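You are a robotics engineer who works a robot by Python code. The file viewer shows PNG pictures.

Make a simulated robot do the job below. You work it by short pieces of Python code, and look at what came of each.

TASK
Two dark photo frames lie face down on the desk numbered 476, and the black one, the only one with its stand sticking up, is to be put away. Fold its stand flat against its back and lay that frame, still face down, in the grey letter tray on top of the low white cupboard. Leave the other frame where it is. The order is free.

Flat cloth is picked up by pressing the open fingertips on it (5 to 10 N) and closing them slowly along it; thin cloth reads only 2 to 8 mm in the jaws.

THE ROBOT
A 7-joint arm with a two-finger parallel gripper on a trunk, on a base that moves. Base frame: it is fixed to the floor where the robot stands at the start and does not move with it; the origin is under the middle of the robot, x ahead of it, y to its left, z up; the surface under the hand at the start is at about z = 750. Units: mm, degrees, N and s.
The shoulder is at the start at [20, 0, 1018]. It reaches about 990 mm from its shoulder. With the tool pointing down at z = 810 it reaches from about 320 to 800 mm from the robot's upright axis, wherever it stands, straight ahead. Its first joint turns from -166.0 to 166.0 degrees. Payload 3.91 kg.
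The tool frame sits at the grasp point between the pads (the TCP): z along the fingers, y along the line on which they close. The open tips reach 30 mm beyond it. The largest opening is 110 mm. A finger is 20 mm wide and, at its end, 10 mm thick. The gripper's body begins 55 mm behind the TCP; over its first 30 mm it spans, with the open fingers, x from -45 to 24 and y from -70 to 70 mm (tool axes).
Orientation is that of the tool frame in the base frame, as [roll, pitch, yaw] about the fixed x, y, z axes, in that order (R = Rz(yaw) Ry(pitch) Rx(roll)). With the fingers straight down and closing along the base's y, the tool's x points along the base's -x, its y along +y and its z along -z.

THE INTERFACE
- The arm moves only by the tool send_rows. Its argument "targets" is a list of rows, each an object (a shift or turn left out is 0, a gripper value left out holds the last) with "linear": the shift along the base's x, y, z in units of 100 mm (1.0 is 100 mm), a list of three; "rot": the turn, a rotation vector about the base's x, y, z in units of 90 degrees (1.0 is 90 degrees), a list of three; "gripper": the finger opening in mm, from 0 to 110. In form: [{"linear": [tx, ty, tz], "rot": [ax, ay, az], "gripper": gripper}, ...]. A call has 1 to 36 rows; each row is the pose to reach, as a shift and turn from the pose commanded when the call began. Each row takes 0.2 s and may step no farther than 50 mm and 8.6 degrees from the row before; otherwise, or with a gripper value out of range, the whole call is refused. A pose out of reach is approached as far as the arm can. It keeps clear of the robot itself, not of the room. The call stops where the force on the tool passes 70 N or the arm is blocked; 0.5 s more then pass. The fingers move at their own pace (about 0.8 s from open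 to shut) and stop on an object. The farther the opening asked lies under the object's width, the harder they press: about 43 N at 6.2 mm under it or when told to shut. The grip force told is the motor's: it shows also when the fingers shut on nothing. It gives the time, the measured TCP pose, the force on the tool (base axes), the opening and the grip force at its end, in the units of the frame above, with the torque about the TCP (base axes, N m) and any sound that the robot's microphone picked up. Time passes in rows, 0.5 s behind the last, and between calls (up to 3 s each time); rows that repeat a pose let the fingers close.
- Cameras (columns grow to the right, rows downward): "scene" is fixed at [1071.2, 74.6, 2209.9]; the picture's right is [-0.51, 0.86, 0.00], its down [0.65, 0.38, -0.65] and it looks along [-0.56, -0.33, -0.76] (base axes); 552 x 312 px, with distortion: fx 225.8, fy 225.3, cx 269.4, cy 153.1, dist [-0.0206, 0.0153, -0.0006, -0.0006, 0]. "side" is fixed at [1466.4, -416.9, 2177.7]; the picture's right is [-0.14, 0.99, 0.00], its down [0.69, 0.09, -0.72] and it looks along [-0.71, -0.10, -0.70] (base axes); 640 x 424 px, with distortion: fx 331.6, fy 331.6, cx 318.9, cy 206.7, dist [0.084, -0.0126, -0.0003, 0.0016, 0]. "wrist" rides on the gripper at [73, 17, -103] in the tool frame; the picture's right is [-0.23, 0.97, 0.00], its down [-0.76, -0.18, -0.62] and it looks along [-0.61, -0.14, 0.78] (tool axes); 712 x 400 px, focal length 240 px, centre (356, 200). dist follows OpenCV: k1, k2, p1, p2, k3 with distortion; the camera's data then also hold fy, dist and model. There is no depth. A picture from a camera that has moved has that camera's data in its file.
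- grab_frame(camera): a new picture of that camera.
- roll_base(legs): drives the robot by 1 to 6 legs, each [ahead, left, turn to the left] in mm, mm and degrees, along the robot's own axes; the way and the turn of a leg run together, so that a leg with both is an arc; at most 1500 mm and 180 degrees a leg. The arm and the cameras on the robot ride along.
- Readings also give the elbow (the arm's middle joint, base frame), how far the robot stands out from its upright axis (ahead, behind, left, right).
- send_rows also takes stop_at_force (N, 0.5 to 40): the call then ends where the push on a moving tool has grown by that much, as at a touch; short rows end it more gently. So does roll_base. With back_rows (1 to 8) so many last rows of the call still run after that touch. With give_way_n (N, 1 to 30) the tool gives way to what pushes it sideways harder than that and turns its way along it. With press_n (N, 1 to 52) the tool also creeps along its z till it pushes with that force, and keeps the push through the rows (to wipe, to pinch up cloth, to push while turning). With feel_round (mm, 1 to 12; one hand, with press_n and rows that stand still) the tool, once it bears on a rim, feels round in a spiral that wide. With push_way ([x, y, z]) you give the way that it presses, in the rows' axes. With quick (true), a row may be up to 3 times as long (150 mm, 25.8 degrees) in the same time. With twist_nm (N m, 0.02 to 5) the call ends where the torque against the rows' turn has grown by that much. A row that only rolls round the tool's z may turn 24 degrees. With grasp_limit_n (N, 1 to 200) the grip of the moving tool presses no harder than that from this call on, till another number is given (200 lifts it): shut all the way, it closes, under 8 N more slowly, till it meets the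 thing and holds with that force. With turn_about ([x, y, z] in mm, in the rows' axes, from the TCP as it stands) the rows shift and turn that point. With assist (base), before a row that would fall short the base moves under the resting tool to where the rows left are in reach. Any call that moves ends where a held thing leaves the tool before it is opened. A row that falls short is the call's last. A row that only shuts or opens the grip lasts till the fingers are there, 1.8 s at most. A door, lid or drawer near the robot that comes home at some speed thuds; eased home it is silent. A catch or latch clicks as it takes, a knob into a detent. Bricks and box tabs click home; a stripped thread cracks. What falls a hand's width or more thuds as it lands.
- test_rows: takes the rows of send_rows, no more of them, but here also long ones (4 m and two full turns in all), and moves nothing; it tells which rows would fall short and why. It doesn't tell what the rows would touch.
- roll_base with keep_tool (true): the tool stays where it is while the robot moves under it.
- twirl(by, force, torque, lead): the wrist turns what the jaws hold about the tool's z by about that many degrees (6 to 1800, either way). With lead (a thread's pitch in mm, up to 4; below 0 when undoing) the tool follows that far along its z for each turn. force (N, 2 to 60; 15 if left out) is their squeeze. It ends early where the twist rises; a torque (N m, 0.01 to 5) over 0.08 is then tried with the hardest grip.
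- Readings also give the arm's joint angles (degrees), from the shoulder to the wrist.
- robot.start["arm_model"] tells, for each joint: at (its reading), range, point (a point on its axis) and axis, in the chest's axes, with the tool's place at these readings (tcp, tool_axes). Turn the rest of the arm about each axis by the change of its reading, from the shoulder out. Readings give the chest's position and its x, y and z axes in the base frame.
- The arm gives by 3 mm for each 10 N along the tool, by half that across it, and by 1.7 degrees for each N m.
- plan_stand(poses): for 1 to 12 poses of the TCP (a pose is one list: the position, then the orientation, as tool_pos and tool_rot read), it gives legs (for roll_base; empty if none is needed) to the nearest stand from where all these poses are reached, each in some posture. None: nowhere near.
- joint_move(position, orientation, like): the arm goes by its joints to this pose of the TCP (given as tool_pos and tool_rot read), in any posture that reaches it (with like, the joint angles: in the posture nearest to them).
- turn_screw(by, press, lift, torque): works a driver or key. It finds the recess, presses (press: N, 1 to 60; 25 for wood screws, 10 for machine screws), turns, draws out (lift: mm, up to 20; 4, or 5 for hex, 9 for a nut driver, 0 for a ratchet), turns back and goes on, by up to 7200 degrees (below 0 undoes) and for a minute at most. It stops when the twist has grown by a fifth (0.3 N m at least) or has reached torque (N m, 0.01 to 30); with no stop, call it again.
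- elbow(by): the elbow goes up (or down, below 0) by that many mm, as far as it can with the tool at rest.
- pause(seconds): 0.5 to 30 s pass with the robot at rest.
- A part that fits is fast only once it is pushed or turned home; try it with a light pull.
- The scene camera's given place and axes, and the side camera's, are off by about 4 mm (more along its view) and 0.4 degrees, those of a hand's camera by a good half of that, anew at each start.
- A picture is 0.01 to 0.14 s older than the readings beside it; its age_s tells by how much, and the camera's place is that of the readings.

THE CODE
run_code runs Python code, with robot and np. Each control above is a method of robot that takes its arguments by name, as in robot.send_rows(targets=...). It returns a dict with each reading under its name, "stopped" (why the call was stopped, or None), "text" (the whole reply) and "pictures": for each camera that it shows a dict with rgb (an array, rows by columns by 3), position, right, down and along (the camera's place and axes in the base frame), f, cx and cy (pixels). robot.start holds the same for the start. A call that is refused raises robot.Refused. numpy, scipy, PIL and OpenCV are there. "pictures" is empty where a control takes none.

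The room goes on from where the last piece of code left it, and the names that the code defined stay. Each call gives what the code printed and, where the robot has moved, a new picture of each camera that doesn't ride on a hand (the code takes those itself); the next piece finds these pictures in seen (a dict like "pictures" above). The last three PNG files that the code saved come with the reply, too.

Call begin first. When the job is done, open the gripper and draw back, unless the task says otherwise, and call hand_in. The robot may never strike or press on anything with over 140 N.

Request:
begin()

```text
The code runs in /workdir/runs/start0.
time: 0.0
tool_pos: [396.3, -234.7, 1150.7]
tool_rot: [179.9, 0.0, 179.9]
wrist_force: [0.0, 0.4, 0.4]
torque: [0.0, -0.02, -0.02]
gripper_width: 110.0
finger_force: 0.0
joint angles: [27.1, 0.6, -5.0, 100.9, 0.1, 78.5, -32.0]
elbow: [56.7, -21.0, 1399.3]
robot x, y, heading: [-1.3, -1.5, -0.2]
stands out: [450.0, 323.0, 373.0, 372.0]
chest position: [0.8, -0.3, 1017.7]
chest axes: [[1.0, 0.0, 0.0], [0.0, 1.0, 0.0], [0.0, 0.0, 1.0]]
at 0 s; pictures: scene, side
```

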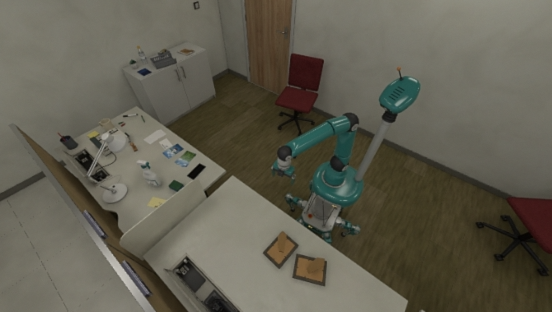

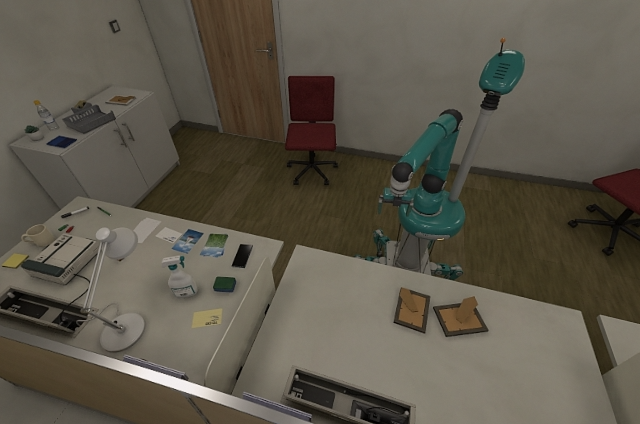

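```python
from PIL import Image
import cv2, json
print(robot.start.keys())
print(robot.start['text'])
print(robot.start['arm_model'])
P=robot.start['pictures']
for k,v in P.items():
    print(k,{a:b for a,b in v.items() if a!='rgb'})
def save(rgb,name,box=None,s=1):
    im=Image.fromarray(np.asarray(rgb).astype(np.uint8))
    if box: im=im.crop(box)
    if s!=1: im=im.resize((int(im.width*s),int(im.height*s)),Image.BICUBIC)
    im.save(name)
save(P['side']['rgb'],'a.png',(370,260,510,360),7)
save(P['side']['rgb'],'b.png',(0,70,200,230),5)
w=robot.grab_frame(camera='wrist')
print(w.keys())
print(w['text'])
W=w['pictures']['wrist']
print({a:b for a,b in W.items() if a!='rgb'})
save(W['rgb'],'c.png',None,2)
```

```text
dict_keys(['stopped', 'text', 'time', 'tool_pos', 'tool_rot', 'wrist_force', 'torque', 'gripper_width', 'finger_force', 'joint angles', 'elbow', 'robot x, y, heading', 'stands out', 'chest position', 'chest axes', 'pictures', 'arm_model'])
time: 0.0
tool_pos: [396.3, -234.7, 1150.7]
tool_rot: [179.9, 0.0, 179.9]
wrist_force: [0.0, 0.4, 0.4]
torque: [0.0, -0.02, -0.02]
gripper_width: 110.0
finger_force: 0.0
joint angles: [27.1, 0.6, -5.0, 100.9, 0.1, 78.5, -32.0]
elbow: [56.7, -21.0, 1399.3]
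robot x, y, heading: [-1.3, -1.5, -0.2]
stands out: [450.0, 323.0, 373.0, 372.0]
chest position: [0.8, -0.3, 1017.7]
chest axes: [[1.0, 0.0, 0.0], [0.0, 1.0, 0.0], [0.0, 0.0, 1.0]]
{'at': [27.07, 0.63, -4.96, 100.88, 0.05, 78.48, -32.04], 'range': [[-164.0, 164.0], [-84.0, 118.0], [-147.0, 147.0], [2.0, 147.0], [-164.0, 164.0], [-115.0, 115.0], [-172.0, 172.0]], 'point': [[20.0, 0.0, -173.1], [20.0, 0.0, 0.0], [21.1, -0.6, 114.0], [57.2, -22.9, 379.4], [170.3, -93.6, 392.6], [396.3, -235.1, 338.3], [396.3, -235.1, 268.3]], 'axis': [[0.0, 0.0, -1.0], [0.4551, 0.8904, 0.0], [0.0098, -0.005, 0.9999], [0.5305, 0.8477, -0.001], [0.8306, -0.5199, -0.1996], [0.5306, 0.8476, -0.0001], [0.0, -0.0001, -1.0]], 'slides': [False, False, False, False, False, False, False], 'tcp': [396.3, -235.1, 133.3], 'tool_axes': [[-1.0, 0.0001, 0.0], [0.0001, 1.0, -0.0001], [0.0, -0.0001, -1.0]]}
scene {'position': array([1071.2,   74.6, 2209.9]), 'right': array([-0.506 ,  0.8626,  0.    ]), 'down': array([ 0.6523,  0.3826, -0.6543]), 'along': array([-0.5644, -0.3311, -0.7562]), 'f': 225.8, 'cx': 269.4, 'cy': 153.1, 'fy': 225.3, 'dist': array([-0.0206,  0.0153, -0.0006, -0.0006,  0.    ]), 'model': 'radial', 'age_s': 0.097}
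wrist {'position': array([ 324. , -217.5, 1253.5]), 'right': array([2.275e-01, 9.738e-01, 9.000e-04]), 'down': array([ 0.7612, -0.1784,  0.6236]), 'along': array([ 0.6074, -0.1412, -0.7817]), 'f': 239.5, 'cx': 356.0, 'cy': 200.0, 'age_s': 0.109}
side {'position': array([1466.4, -416.9, 2177.7]), 'right': array([-0.135 ,  0.9908,  0.    ]), 'down': array([ 0.6918,  0.0942, -0.7159]), 'along': array([-0.7094, -0.0966, -0.6982]), 'f': 331.6, 'cx': 318.9, 'cy': 206.7, 'fy': 331.6, 'dist': array([ 0.084 , -0.0126, -0.0003,  0.0016,  0.    ]), 'model': 'radial', 'age_s': 0.099}
dict_keys(['stopped', 'text', 'taken', 'pictures'])
taken
{'position': array([ 324. , -217.5, 1253.5]), 'right': array([2.275e-01, 9.738e-01, 9.000e-04]), 'down': array([ 0.7612, -0.1784,  0.6236]), 'along': array([ 0.6074, -0.1412, -0.7817]), 'f': 239.5, 'cx': 356.0, 'cy': 200.0, 'age_s': 0.109}
at 0 s; pictures: a.png, b.png, c.png
```

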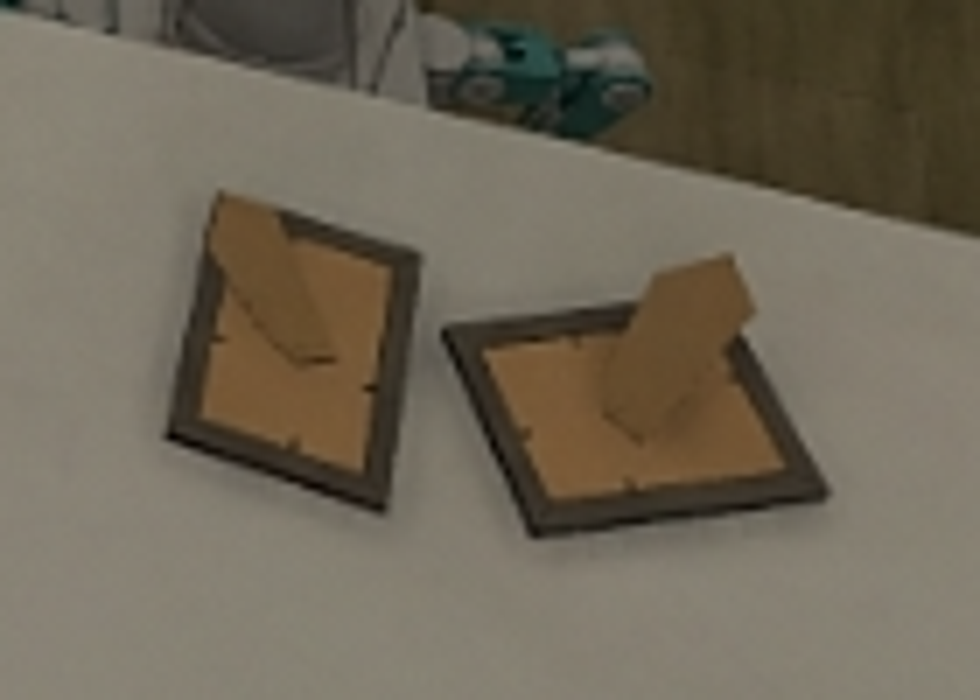

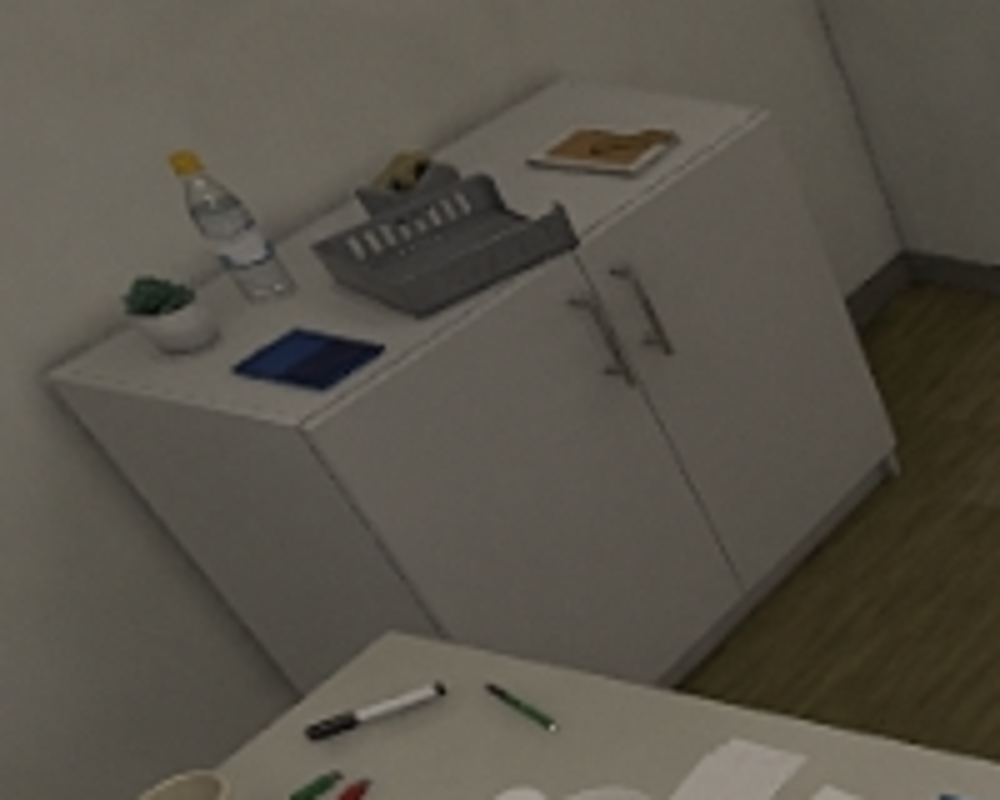

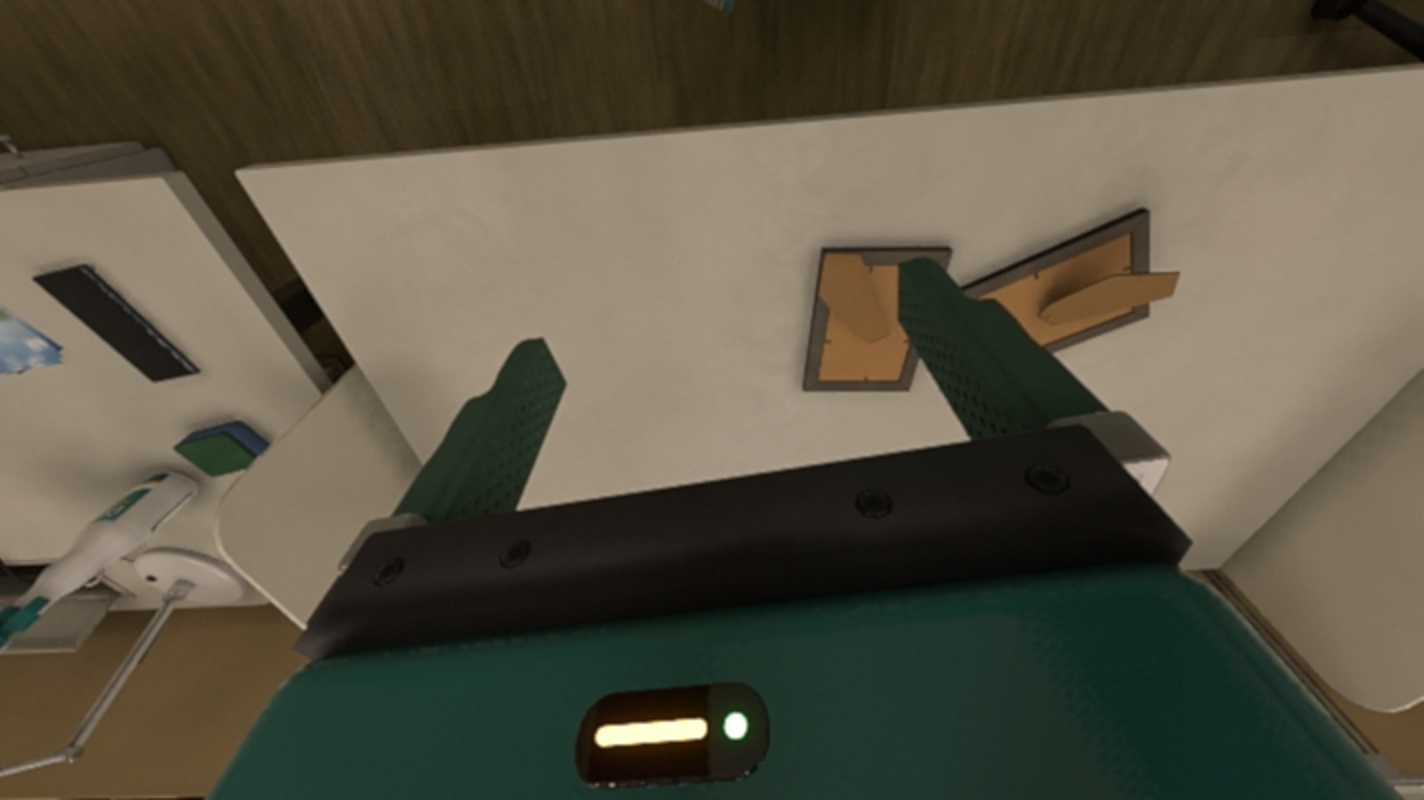

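```python
from scipy.spatial.transform import Rotation as Rot
np.set_printoptions(precision=1,suppress=True)
def ray(c,u,v):
    fx=c['f'];fy=c.get('fy',fx)
    if 'dist' in c:
        K=np.array([[fx,0,c['cx']],[0,fy,c['cy']],[0,0,1.]])
        x,y=cv2.undistortPoints(np.array([[[u,v]]],float),K,np.array(c['dist'],float))[0,0]
    else: x=(u-c['cx'])/fx;y=(v-c['cy'])/fy
    d=x*np.array(c['right'])+y*np.array(c['down'])+np.array(c['along'])
    return np.array(c['position'],float),d/np.linalg.norm(d)
def onz(c,u,v,z):
    o,d=ray(c,u,v);return o+d*(z-o[2])/d[2]
def proj(c,p):
    q=np.array(p,float)-np.array(c['position'])
    x=q@c['right']/(q@c['along']);y=q@c['down']/(q@c['along'])
    if 'dist' in c:
        k1,k2,p1,p2,k3=c['dist'];r2=x*x+y*y;m=1+k1*r2+k2*r2*r2+k3*r2**3
        x,y=x*m+2*p1*x*y+p2*(r2+2*x*x),y*m+p1*(r2+2*y*y)+2*p2*x*y
    return np.array([c['cx']+c['f']*x,c['cy']+c.get('fy',c['f'])*y])
def tri(*obs):
    A=np.zeros((3,3));b=np.zeros(3);rs=[]
    for c,u,v in obs:
        o,d=ray(c,u,v);M=np.eye(3)-np.outer(d,d);A+=M;b+=M@o;rs.append((o,M))
    p=np.linalg.solve(A,b)
    return p,[round(float(np.linalg.norm(M@(p-o))),1) for o,M in rs]
S0=P['side'];C0=P['scene'];W0=W
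def sa(x,y): return (S0,370+x/7-.5,260+y/7-.5)
def wc(x,y): return (W0,x/2-.5,y/2-.5)
print('frame B corners')
print(tri(sa(735,295),wc(1145,211)))
print(tri(sa(829,490),wc(1149,316)))
for p in [(442,328),(530,532),(829,490)]: print(onz(*sa(*p),765))
print('stand tip',tri(sa(730,255),wc(1178,272)),tri(sa(755,312),wc(1173,294)))
print('frame A')
for a,b in [((220,190),(822,249)),((421,253),(950,248)),((385,505),(908,390)),((166,432),(803,390))]: print(tri(sa(*a),wc(*b)))
print('desk corner',tri((S0,296,244),wc(238,170)), onz(S0,296,244,750),onz(S0,577,309,750),onz(C0,232,176,750),onz(C0,408,301,750))
def sb(x,y): return (S0,x/5-.5,70+y/5-.5)
print('cupboard')
print(tri(sb(50,378),(C0,122,68)),tri(sb(303,428),(C0,140,79)),tri(sb(768,112),(C0,207,49)),tri(sb(562,78),(C0,188,41)))
print(onz(*sb(897,473),0),onz(C0,215,97,0))
save(C0['rgb'],'a.png',(110,20,230,130),8)
save(C0['rgb'],'b.png',(0,100,420,312),3)
save(S0['rgb'],'c.png',None,2.2)
```

```text
frame B corners
(array([565.1, 175. , 768. ]), [9.0, 9.0])
(array([691.9, 207.2, 771.3]), [3.6, 3.6])
[611.6  -5.4 765. ]
[742.5  30.9 765. ]
[686.5 213.8 765. ]
stand tip (array([587.9, 147.5, 852.2]), [3.5, 3.5]) (array([618.4, 160. , 840.8]), [2.7, 2.7])
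frame A
(array([ 530.9, -146.9,  769.2]), [2.8, 2.8])
(array([560.3, -17. , 768. ]), [3.3, 3.3])
(array([740.8, -57.1, 768.1]), [2.1, 2.1])
(array([ 711.8, -187.6,  766.1]), [1.8, 1.8])
desk corner (array([ 328.7, -697.3,  749.2]), [4.0, 4.0]) [ 325.3 -700.   750. ] [514.2 627.  750. ] [ 336.3 -697.5  750. ] [524.2 634.9 750. ]
cupboard
(array([ -256.1, -2810. ,   798.2]), [5.7, 5.7]) (array([ -208. , -2425.1,   790.4]), [4.2, 4.2]) (array([-1242.1, -2305.8,   767.3]), [0.8, 0.8]) (array([-1299. , -2722.3,   769.3]), [1.6, 1.6])
[-1188.7 -2285.3     0. ] [-1183.1 -2290.1     0. ]
at 0 s; pictures: a.png, b.png, c.png
```

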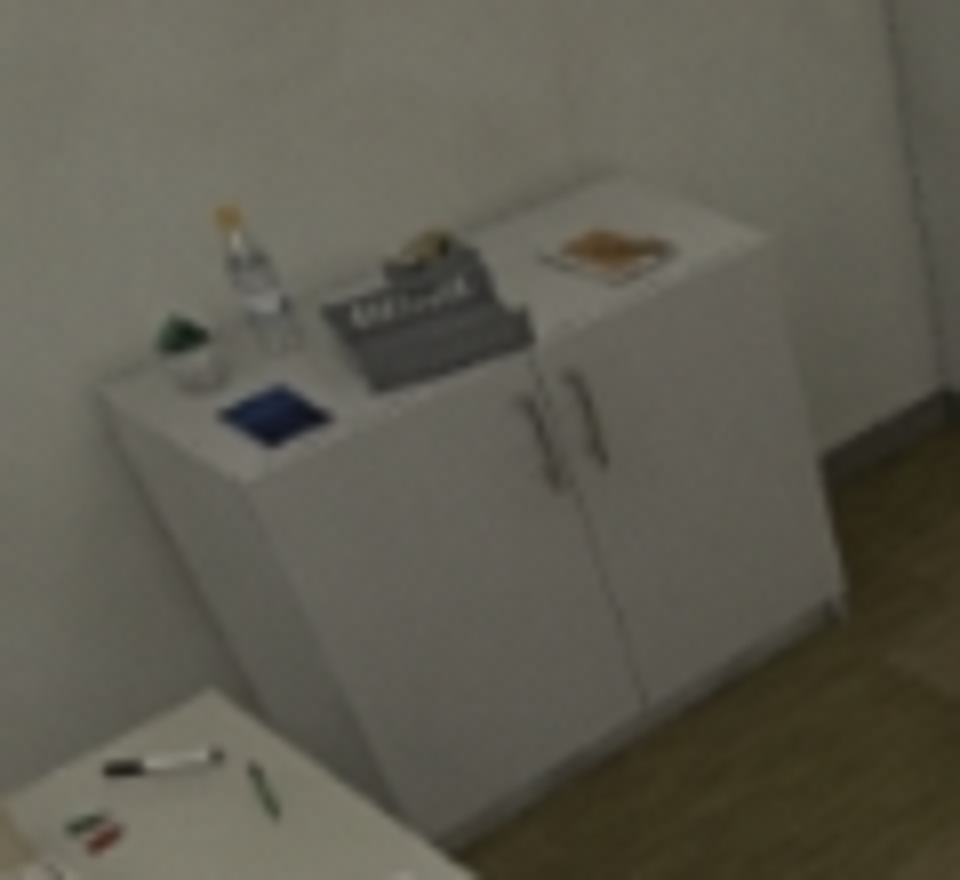

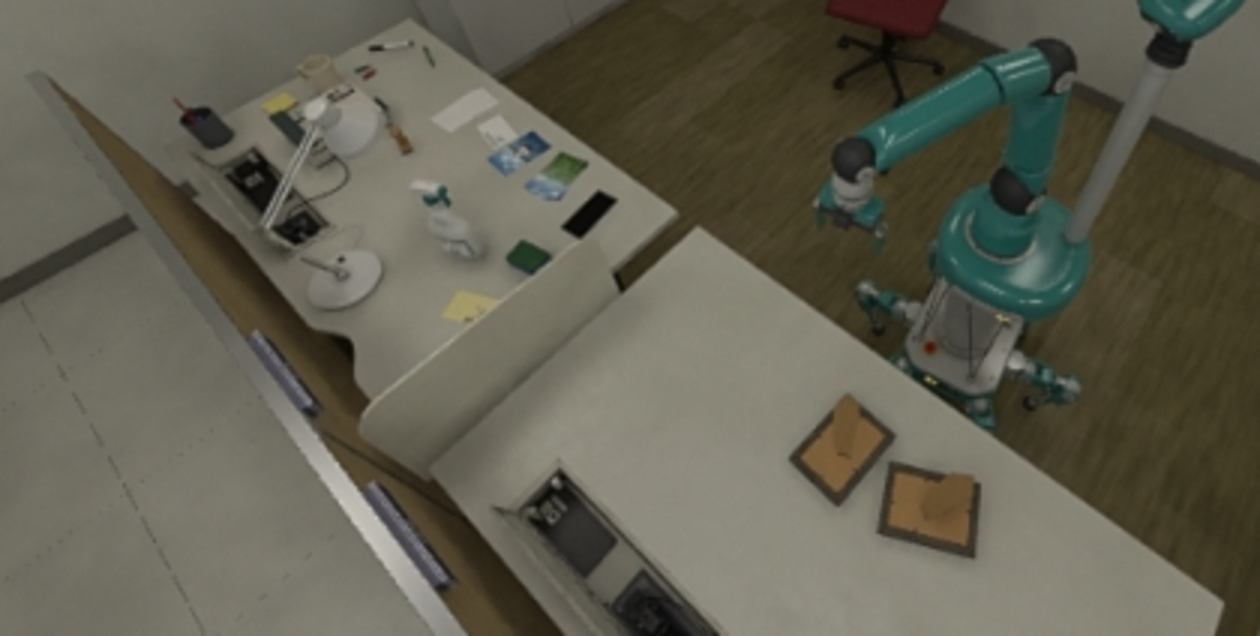

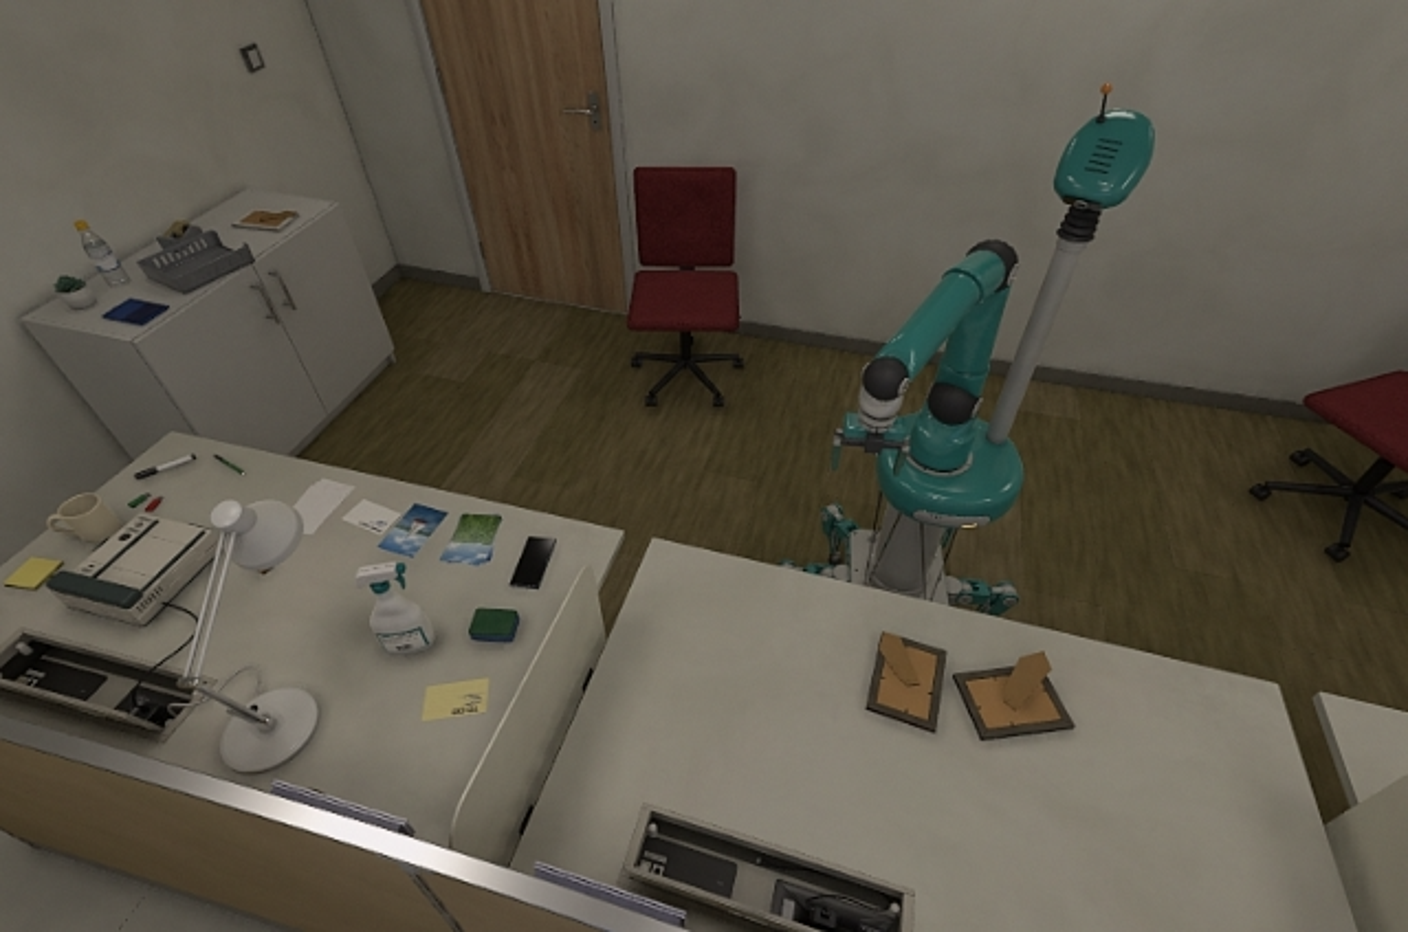

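```python
cur=robot.start
def RR(r): return Rot.from_euler('xyz',r['tool_rot'],degrees=True)
def brief(r):
    print({k:r[k] for k in ['stopped','time','tool_pos','tool_rot','wrist_force','torque','gripper_width','finger_force','joint angles'] if k in r})
    ex=[l for l in r['text'].split('\n') if not any(l.startswith(k) for k in ['time','tool_','wrist_force','torque','gripper_w','finger_f','joint ang','elbow','robot x','stands out','chest'])]
    if ex: print('  ',ex)
def rows_to(p,R=None,g=None,step=40,ang=7,hold=0,n=None,smooth=True):
    p0=np.array(cur['tool_pos'],float);R0=RR(cur)
    d=np.zeros(3) if p is None else np.array(p,float)-p0
    rv=np.zeros(3) if R is None else np.degrees((R*R0.inv()).as_rotvec())
    if n is None: n=max(1,int(np.ceil(max(np.linalg.norm(d)/step,np.linalg.norm(rv)/ang))))
    rows=[]
    for i in list(range(1,n+1))+[n]*hold:
        t=i/n
        row={'linear':list(map(float,d*t/100)),'rot':list(map(float,rv*t/90))}
        if g is not None: row['gripper']=float(g)
        rows.append(row)
    return rows
def go(p=None,R=None,g=None,step=40,ang=7,hold=0,n=None,quiet=False,**kw):
    global cur
    rows=rows_to(p,R,g,step,ang,hold,n)
    assert len(rows)<=36,len(rows)
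    cur=robot.send_rows(targets=rows,**kw)
    if not quiet: brief(cur)
    return cur
def shot(name=None,s=2):
    w=robot.grab_frame(camera='wrist')['pictures']['wrist']
    if name: save(w['rgb'],name,None,s)
    return w
def axesR(z,y):
    z=np.array(z,float);z/=np.linalg.norm(z);y=np.array(y,float);y=y-z*(y@z);y/=np.linalg.norm(y)
    return Rot.from_matrix(np.c_[np.cross(y,z),y,z])
DOWN=axesR([0,0,-1],[0,1,0])
def Rz(a): return Rot.from_euler('z',a,degrees=True)
go([560,90,1000],DOWN)
W1=shot('a.png')
go([690,90,940],DOWN)
W2=shot('b.png')
go([690,-20,940],DOWN)
W3=shot('c.png')
```

```text
{'stopped': None, 'time': 2.5, 'tool_pos': [558.4, 87.9, 997.9], 'tool_rot': [-180.0, -0.1, 179.8], 'wrist_force': [0.2, 0.5, -0.5], 'torque': [0.01, -0.01, -0.01], 'gripper_width': 110.0, 'finger_force': 0.1, 'joint angles': [0.1, 21.8, 11.7, 96.8, -5.0, 62.1, 13.2]}
   ["joints allow a turn about the tool's z of: [170.0, -220.0]"]
{'stopped': None, 'time': 3.8, 'tool_pos': [692.4, 91.8, 942.0], 'tool_rot': [179.9, -0.1, 179.9], 'wrist_force': [0.2, 0.0, 0.3], 'torque': [-0.01, -0.03, 0.01], 'gripper_width': 110.0, 'finger_force': 0.1, 'joint angles': [-2.1, 44.7, 9.7, 67.8, -7.4, 68.2, 11.8]}
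   ["joints allow a turn about the tool's z of: [180.0, -200.0]"]
{'stopped': None, 'time': 4.9, 'tool_pos': [691.6, -23.2, 940.0], 'tool_rot': [179.9, -0.1, -179.4], 'wrist_force': [0.5, 0.0, -0.5], 'torque': [0.01, -0.02, 0.03], 'gripper_width': 110.0, 'finger_force': 0.0, 'joint angles': [7.1, 43.5, 8.8, 70.2, -6.6, 66.8, 1.4]}
   ["joints allow a turn about the tool's z of: [190.0, -190.0]"]
at 5 s; pictures: scene, side, a.png, b.png, c.png
```

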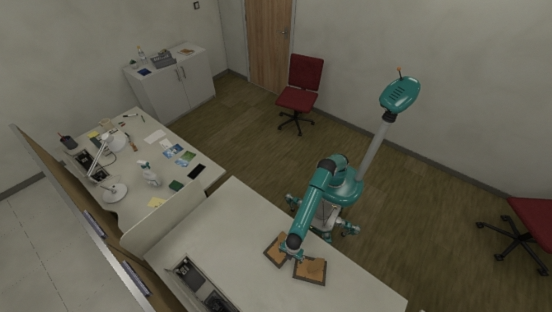

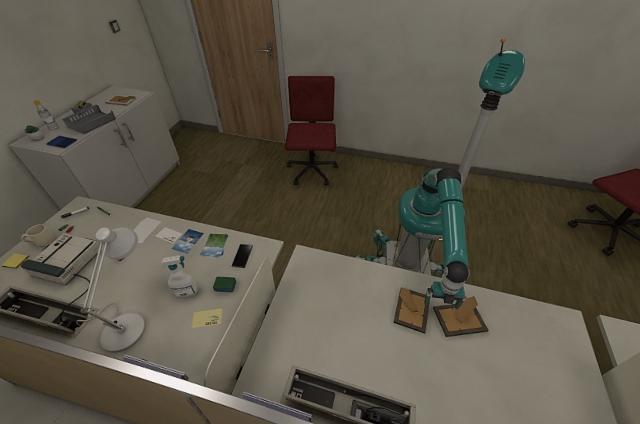

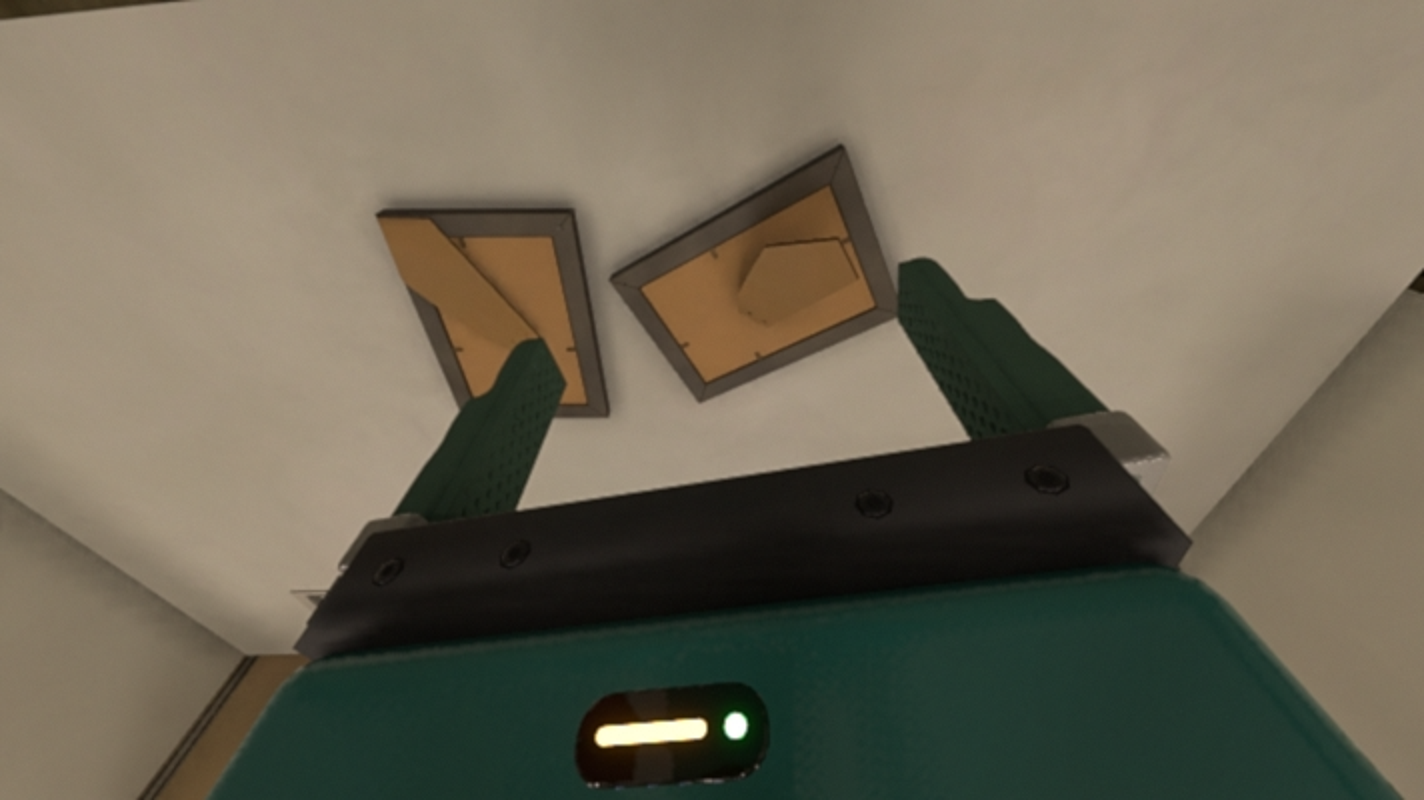

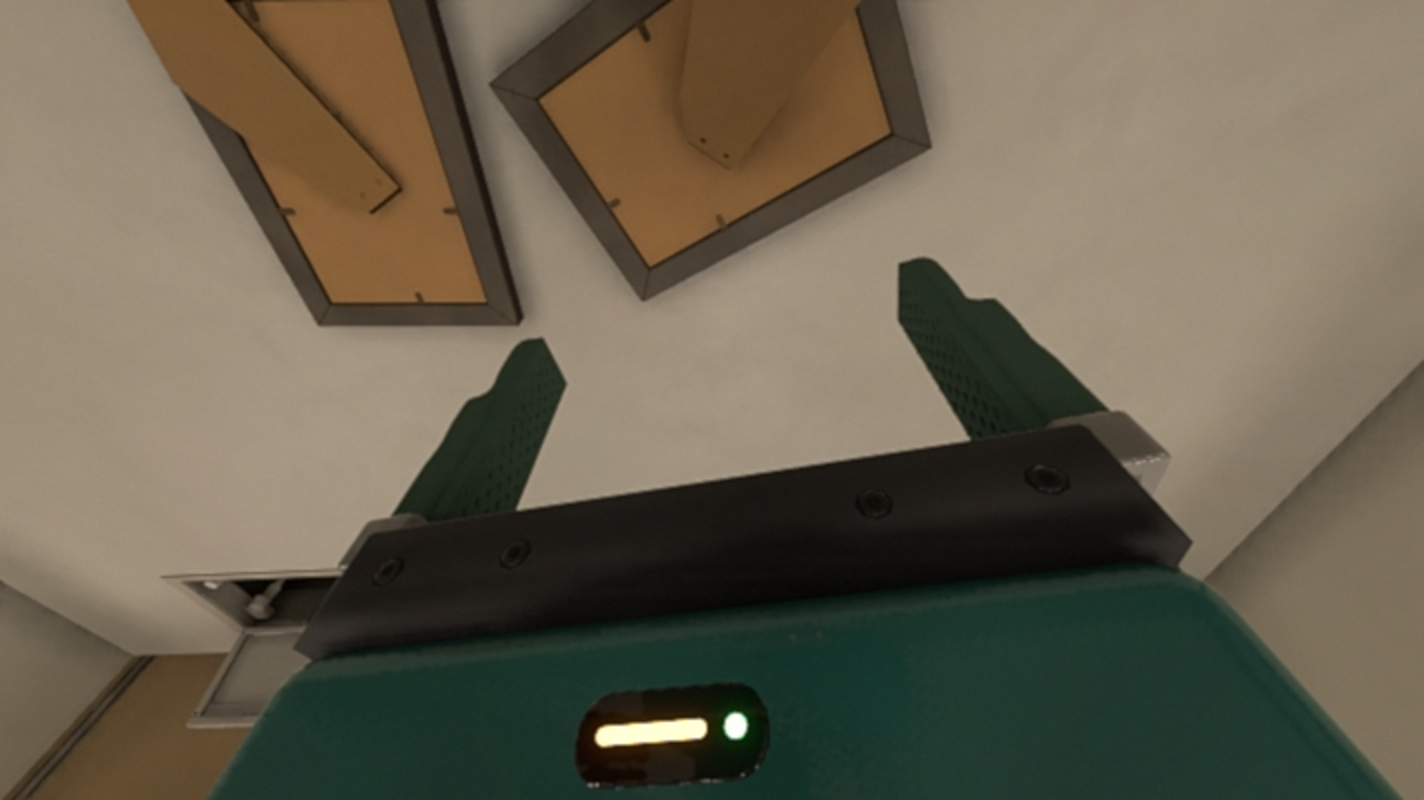

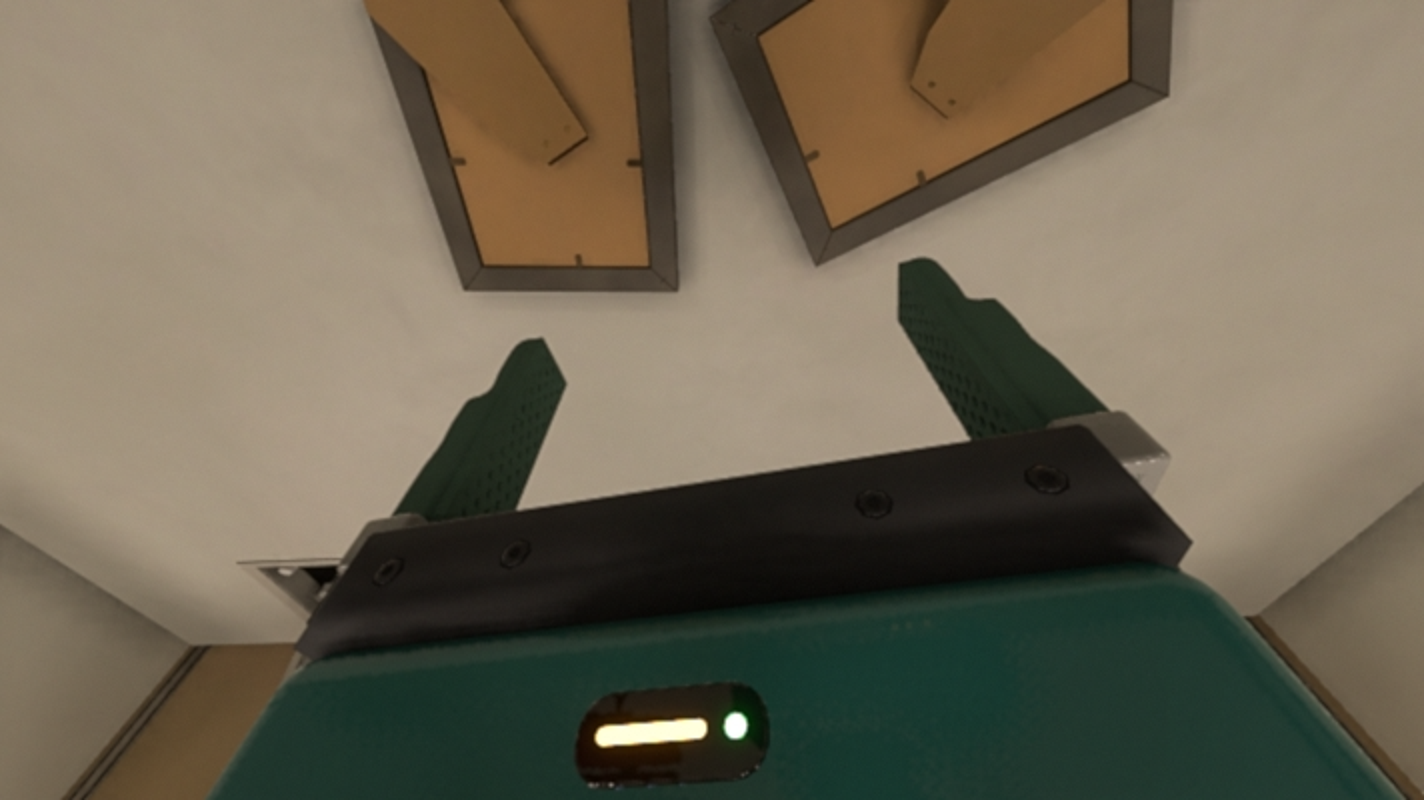

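```python
def w(c,x,y): return (c,x/2-.5,y/2-.5)
print('B nearRight',tri(w(W1,611,279),w(W2,491,84),w(W3,710,18)))
print('B farRight',tri(w(W1,701,402),w(W2,645,300),w(W3,818,266)))
print('B farLeft',tri(w(W1,899,314),w(W2,931,147),w(W3,1169,96)))
print('B nearLeft',onz(*w(W1,842,147),767))
print('hinge1',tri(w(W1,744,313),w(W2,687,143),w(W3,911,87)))
print('hinge2',tri(w(W1,768,326),w(W2,730,168),w(W3,947,118)))
print('A',tri(w(W1,608,415),w(W2,520,324),w(W3,678,291)),tri(w(W2,319,324),w(W3,465,290)))
r=robot.pause(seconds=0.5);brief(r);cur=r
go([600,-30,960],DOWN)
W4=shot('a.png')
# look forward at the partition
go([560,-100,1100],axesR([0.5,0,-0.85],[0,1,0]))
W5=shot('b.png')
```

```text
B nearRight (array([619. ,  -6.5, 756.1]), [1.1, 0.5, 1.3])
B farRight (array([751.1,  32. , 756.2]), [0.6, 0.7, 0.3])
B farLeft (array([696.8, 207.7, 763.1]), [1.8, 1.8, 0.1])
B nearLeft [566.  169.3 767. ]
hinge1 (array([666.7,  85.2, 761.6]), [2.9, 1.1, 1.9])
hinge2 (array([684.3, 103.6, 759.4]), [1.1, 0.5, 1.0])
A (array([750.4, -59. , 751.7]), [0.1, 0.1, 0.0]) (array([ 719.2, -195.4,  751.7]), [0.3, 0.3])
{'stopped': None, 'time': 5.4, 'tool_pos': [691.6, -22.9, 940.0], 'tool_rot': [-180.0, -0.1, -179.4], 'wrist_force': [0.8, -0.9, 0.3], 'torque': [0.01, -0.02, 0.01], 'gripper_width': 110.0, 'finger_force': 0.0, 'joint angles': [7.0, 43.5, 8.8, 70.2, -6.7, 66.8, 1.4]}
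   ['mean force: [0.33, -0.55, 0.52]']
{'stopped': None, 'time': 6.5, 'tool_pos': [598.3, -26.0, 955.6], 'tool_rot': [-180.0, 0.3, -180.0], 'wrist_force': [0.7, 0.7, 0.0], 'torque': [-0.01, 0.05, 0.01], 'gripper_width': 110.0, 'finger_force': 0.1, 'joint angles': [10.7, 28.5, 10.7, 92.8, -6.1, 58.9, 1.9]}
   ["joints allow a turn about the tool's z of: [210.0, -210.0]"]
{'stopped': None, 'time': 8.6, 'tool_pos': [560.5, -101.6, 1104.3], 'tool_rot': [-179.9, 30.4, 179.9], 'wrist_force': [-0.4, -0.2, -0.1], 'torque': [0.01, -0.01, -0.02], 'gripper_width': 110.0, 'finger_force': 0.0, 'joint angles': [23.0, 3.5, 10.5, 108.6, 9.1, 38.6, -18.3]}
   ["joints allow a turn about the tool's z of: [190.0, -150.0]"]
at 9 s; pictures: scene, side, a.png, b.png
```

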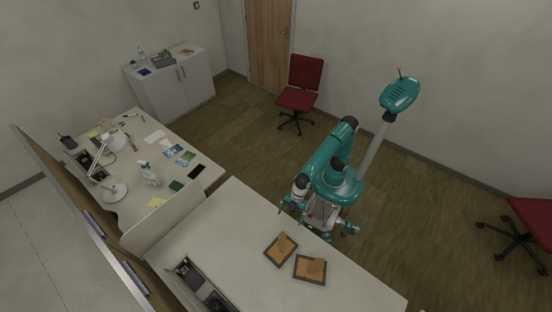

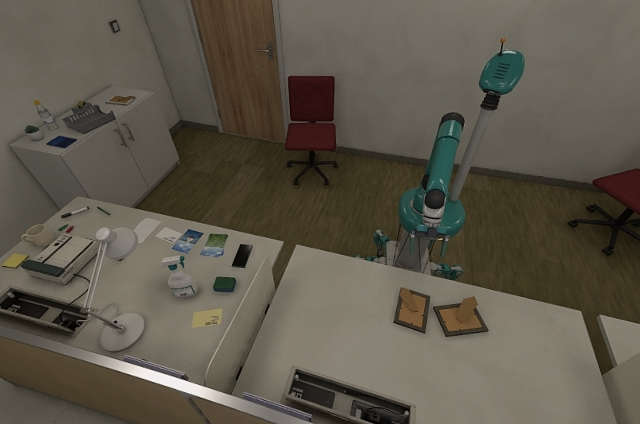

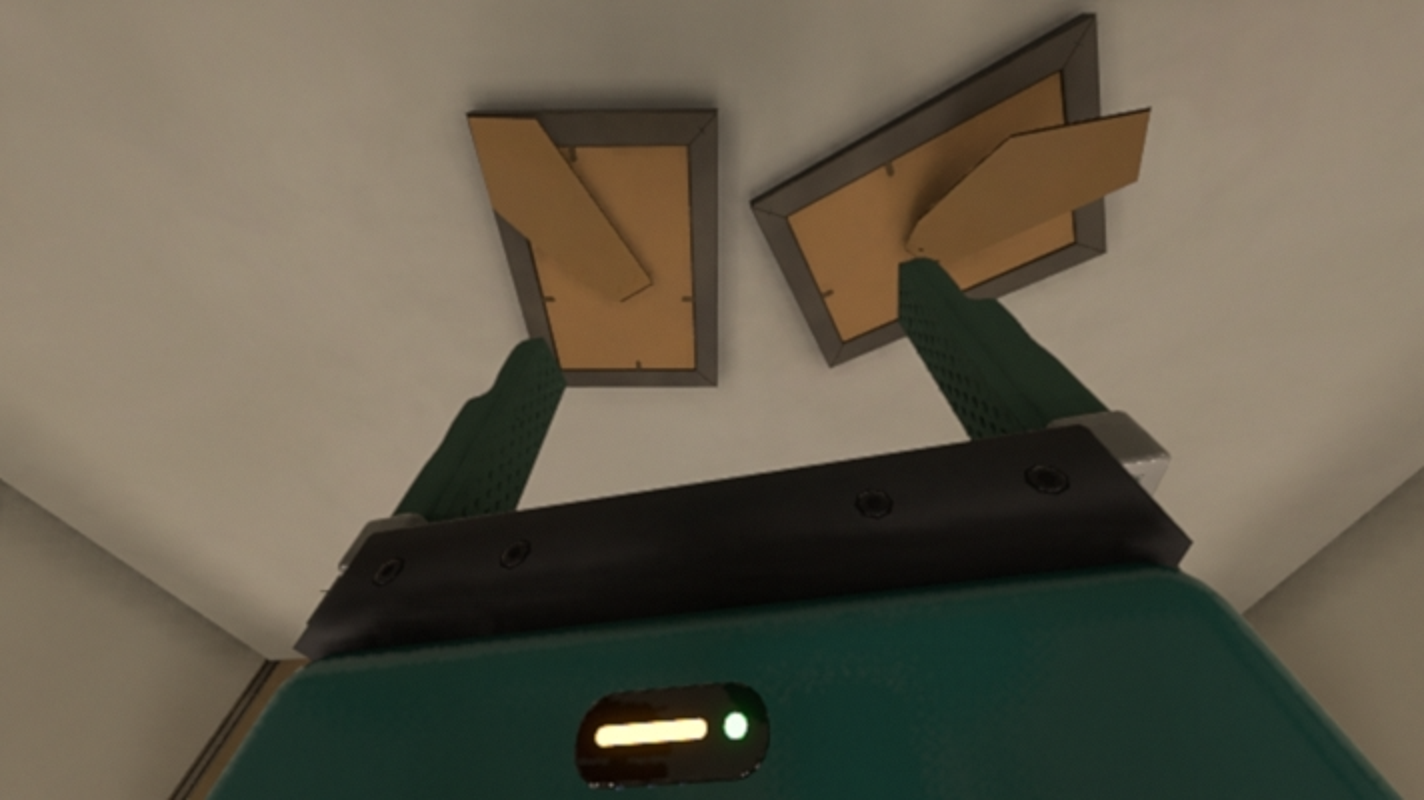

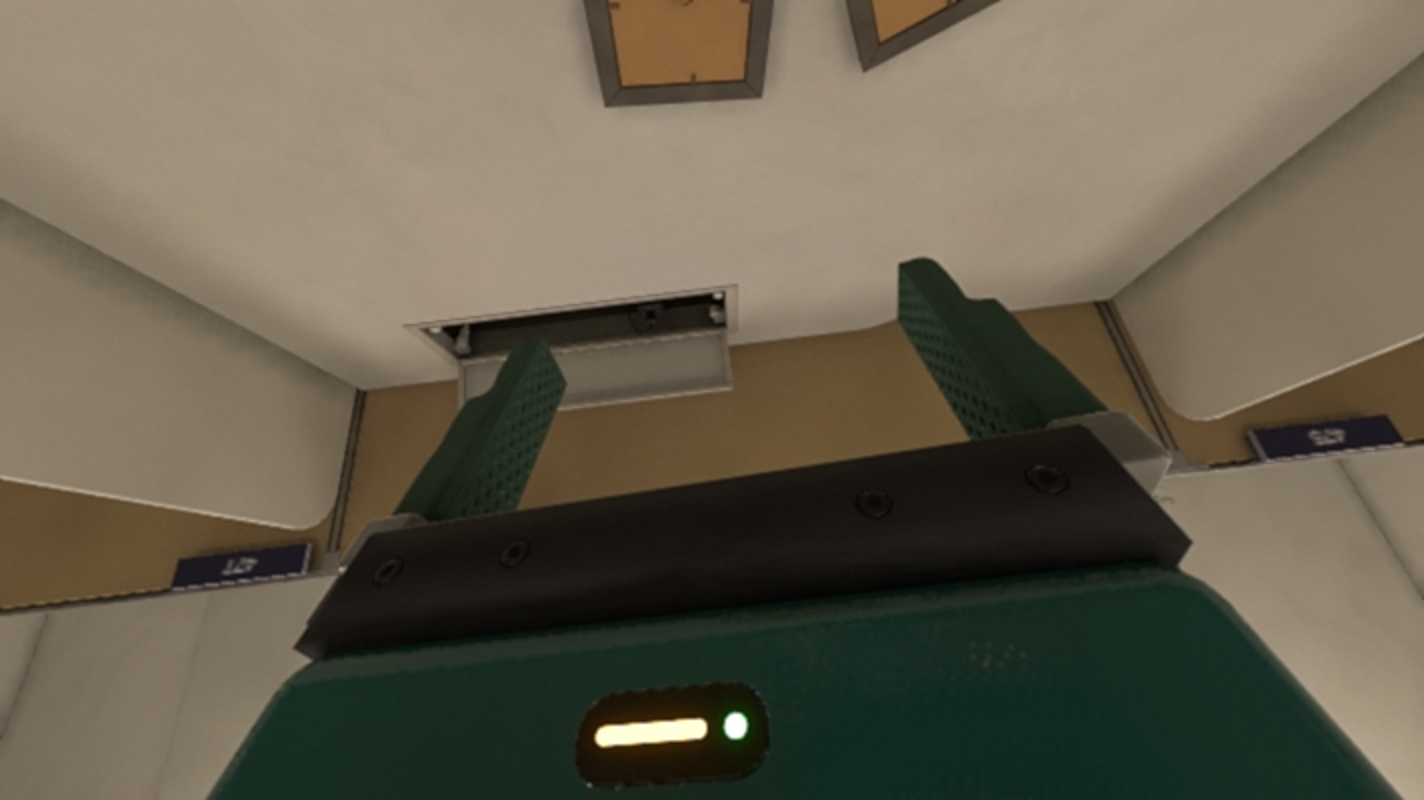

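```python
print('B nearRight',tri(w(W1,611,279),w(W2,491,84),w(W3,710,18),w(W4,751,205)))
print('B farRight',tri(w(W1,701,402),w(W2,645,300),w(W3,818,266),w(W4,832,367)))
print('B farLeft',tri(w(W1,899,314),w(W2,931,147),w(W3,1169,96),w(W4,1106,251)))
print('B nearLeft',tri(w(W1,842,147),w(W4,1092,14)))
print('stand a',tri(w(W1,763,246),w(W4,1011,136)))
print('stand tip',tri(w(W1,838,238),w(W4,1150,108)))
print('stand c',tri(w(W1,858,278),w(W4,1137,181)))
print('A',tri(w(W1,608,415),w(W2,520,324),w(W3,678,291),w(W4,717,386)),tri(w(W1,377,214),w(W4,468,114)),tri(w(W1,572,211),w(W4,716,111)))
print('desk edge', onz(*w(W0,240,170),750),onz(*w(W0,800,122),750),onz(*w(W0,1400,72),750), onz(*w(W1,0,21),750),onz(*w(W1,190,1),750))
def sc(x,y): return (S0,x/2.2-.5,y/2.2-.5)
for n,p in dict(chairw1=(650,404),chairw2=(719,404),chairw3=(637,365),chairw4=(740,365),wall1=(402,278),wall2=(627,318),wall3=(1300,418),cupf=(393,362),cupf2=(292,458)).items(): print(n,onz(*sc(*p),0))
for n,p in dict(d2a=(172,432),d2b=(624,531),d1a=(651,538),d1b=(1279,684)).items(): print(n,onz(*sc(*p),750))
print('seat',onz(*sc(628,330),480),onz(*sc(740,330),480))
for p in [(420,318),(580,243),(312,247),(560,203),(490,178)]: print('tray',onz(*sb(*p),780),onz(*sb(*p),840))
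save(W1['rgb'],'a.png',(290,60,470,220),6)
save(W4['rgb'],'b.png',(360,0,600,200),5)
```

```text
B nearRight (array([619. ,  -6.6, 755.8]), [1.2, 0.5, 1.2, 0.2])
B farRight (array([751.1,  32. , 756.1]), [0.7, 0.7, 0.3, 0.1])
B farLeft (array([697.1, 208.1, 761.6]), [1.8, 1.9, 0.6, 1.0])
B nearLeft (array([567.9, 171. , 758. ]), [0.2, 0.2])
stand a (array([596.6, 110.1, 819.3]), [0.0, 0.0])
stand tip (array([592.2, 149.8, 842.1]), [0.4, 0.4])
stand c (array([624.9, 162. , 829.9]), [0.3, 0.3])
A (array([749.8, -58.4, 753.3]), [0.5, 0.3, 0.4, 0.8]) (array([ 536.7, -148.3,  756.4]), [0.3, 0.3]) (array([567.1, -16.5, 750.6]), [0.5, 0.5])
desk edge [ 331.3 -690.1  750. ] [ 414.3 -156.1  750. ] [495.1 356.5 750. ] [ 394.3 -293.2  750. ] [ 412.  -179.1  750. ]
chairw1 [-1052.5 -1004.9     0. ]
chairw2 [-1095.4  -689.9     0. ]
chairw3 [-1333.4 -1122.5     0. ]
chairw4 [-1401.4  -623.3     0. ]
wall1 [-1926.3 -2571.8     0. ]
wall2 [-1724.8 -1254.9     0. ]
wall3 [-1321.6  1787.7     0. ]
cupf [-1188.4 -2293.6     0. ]
cupf2 [ -501.8 -2414.      0. ]
d2a [  122.1 -2098.4   750. ]
d2b [ 312.8 -775.1  750. ]
d1a [ 326.  -703.2  750. ]
d1b [518.8 640.3 750. ]
seat [ -938.2 -1048.5   480. ] [-999.4 -600.9  480. ]
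tray [ -494.3 -2455.6   780. ] [ -410.1 -2368.1   840. ]
tray [ -736.2 -2354.3   780. ] [ -641.6 -2271.2   840. ]
tray [ -654.5 -2732.7   780. ] [ -563.4 -2633.3   840. ]
tray [ -849.4 -2454.1   780. ] [ -750.  -2366.7   840. ]
tray [ -907.  -2607.6   780. ] [ -805.1 -2513.6   840. ]
at 9 s; pictures: a.png, b.png
```

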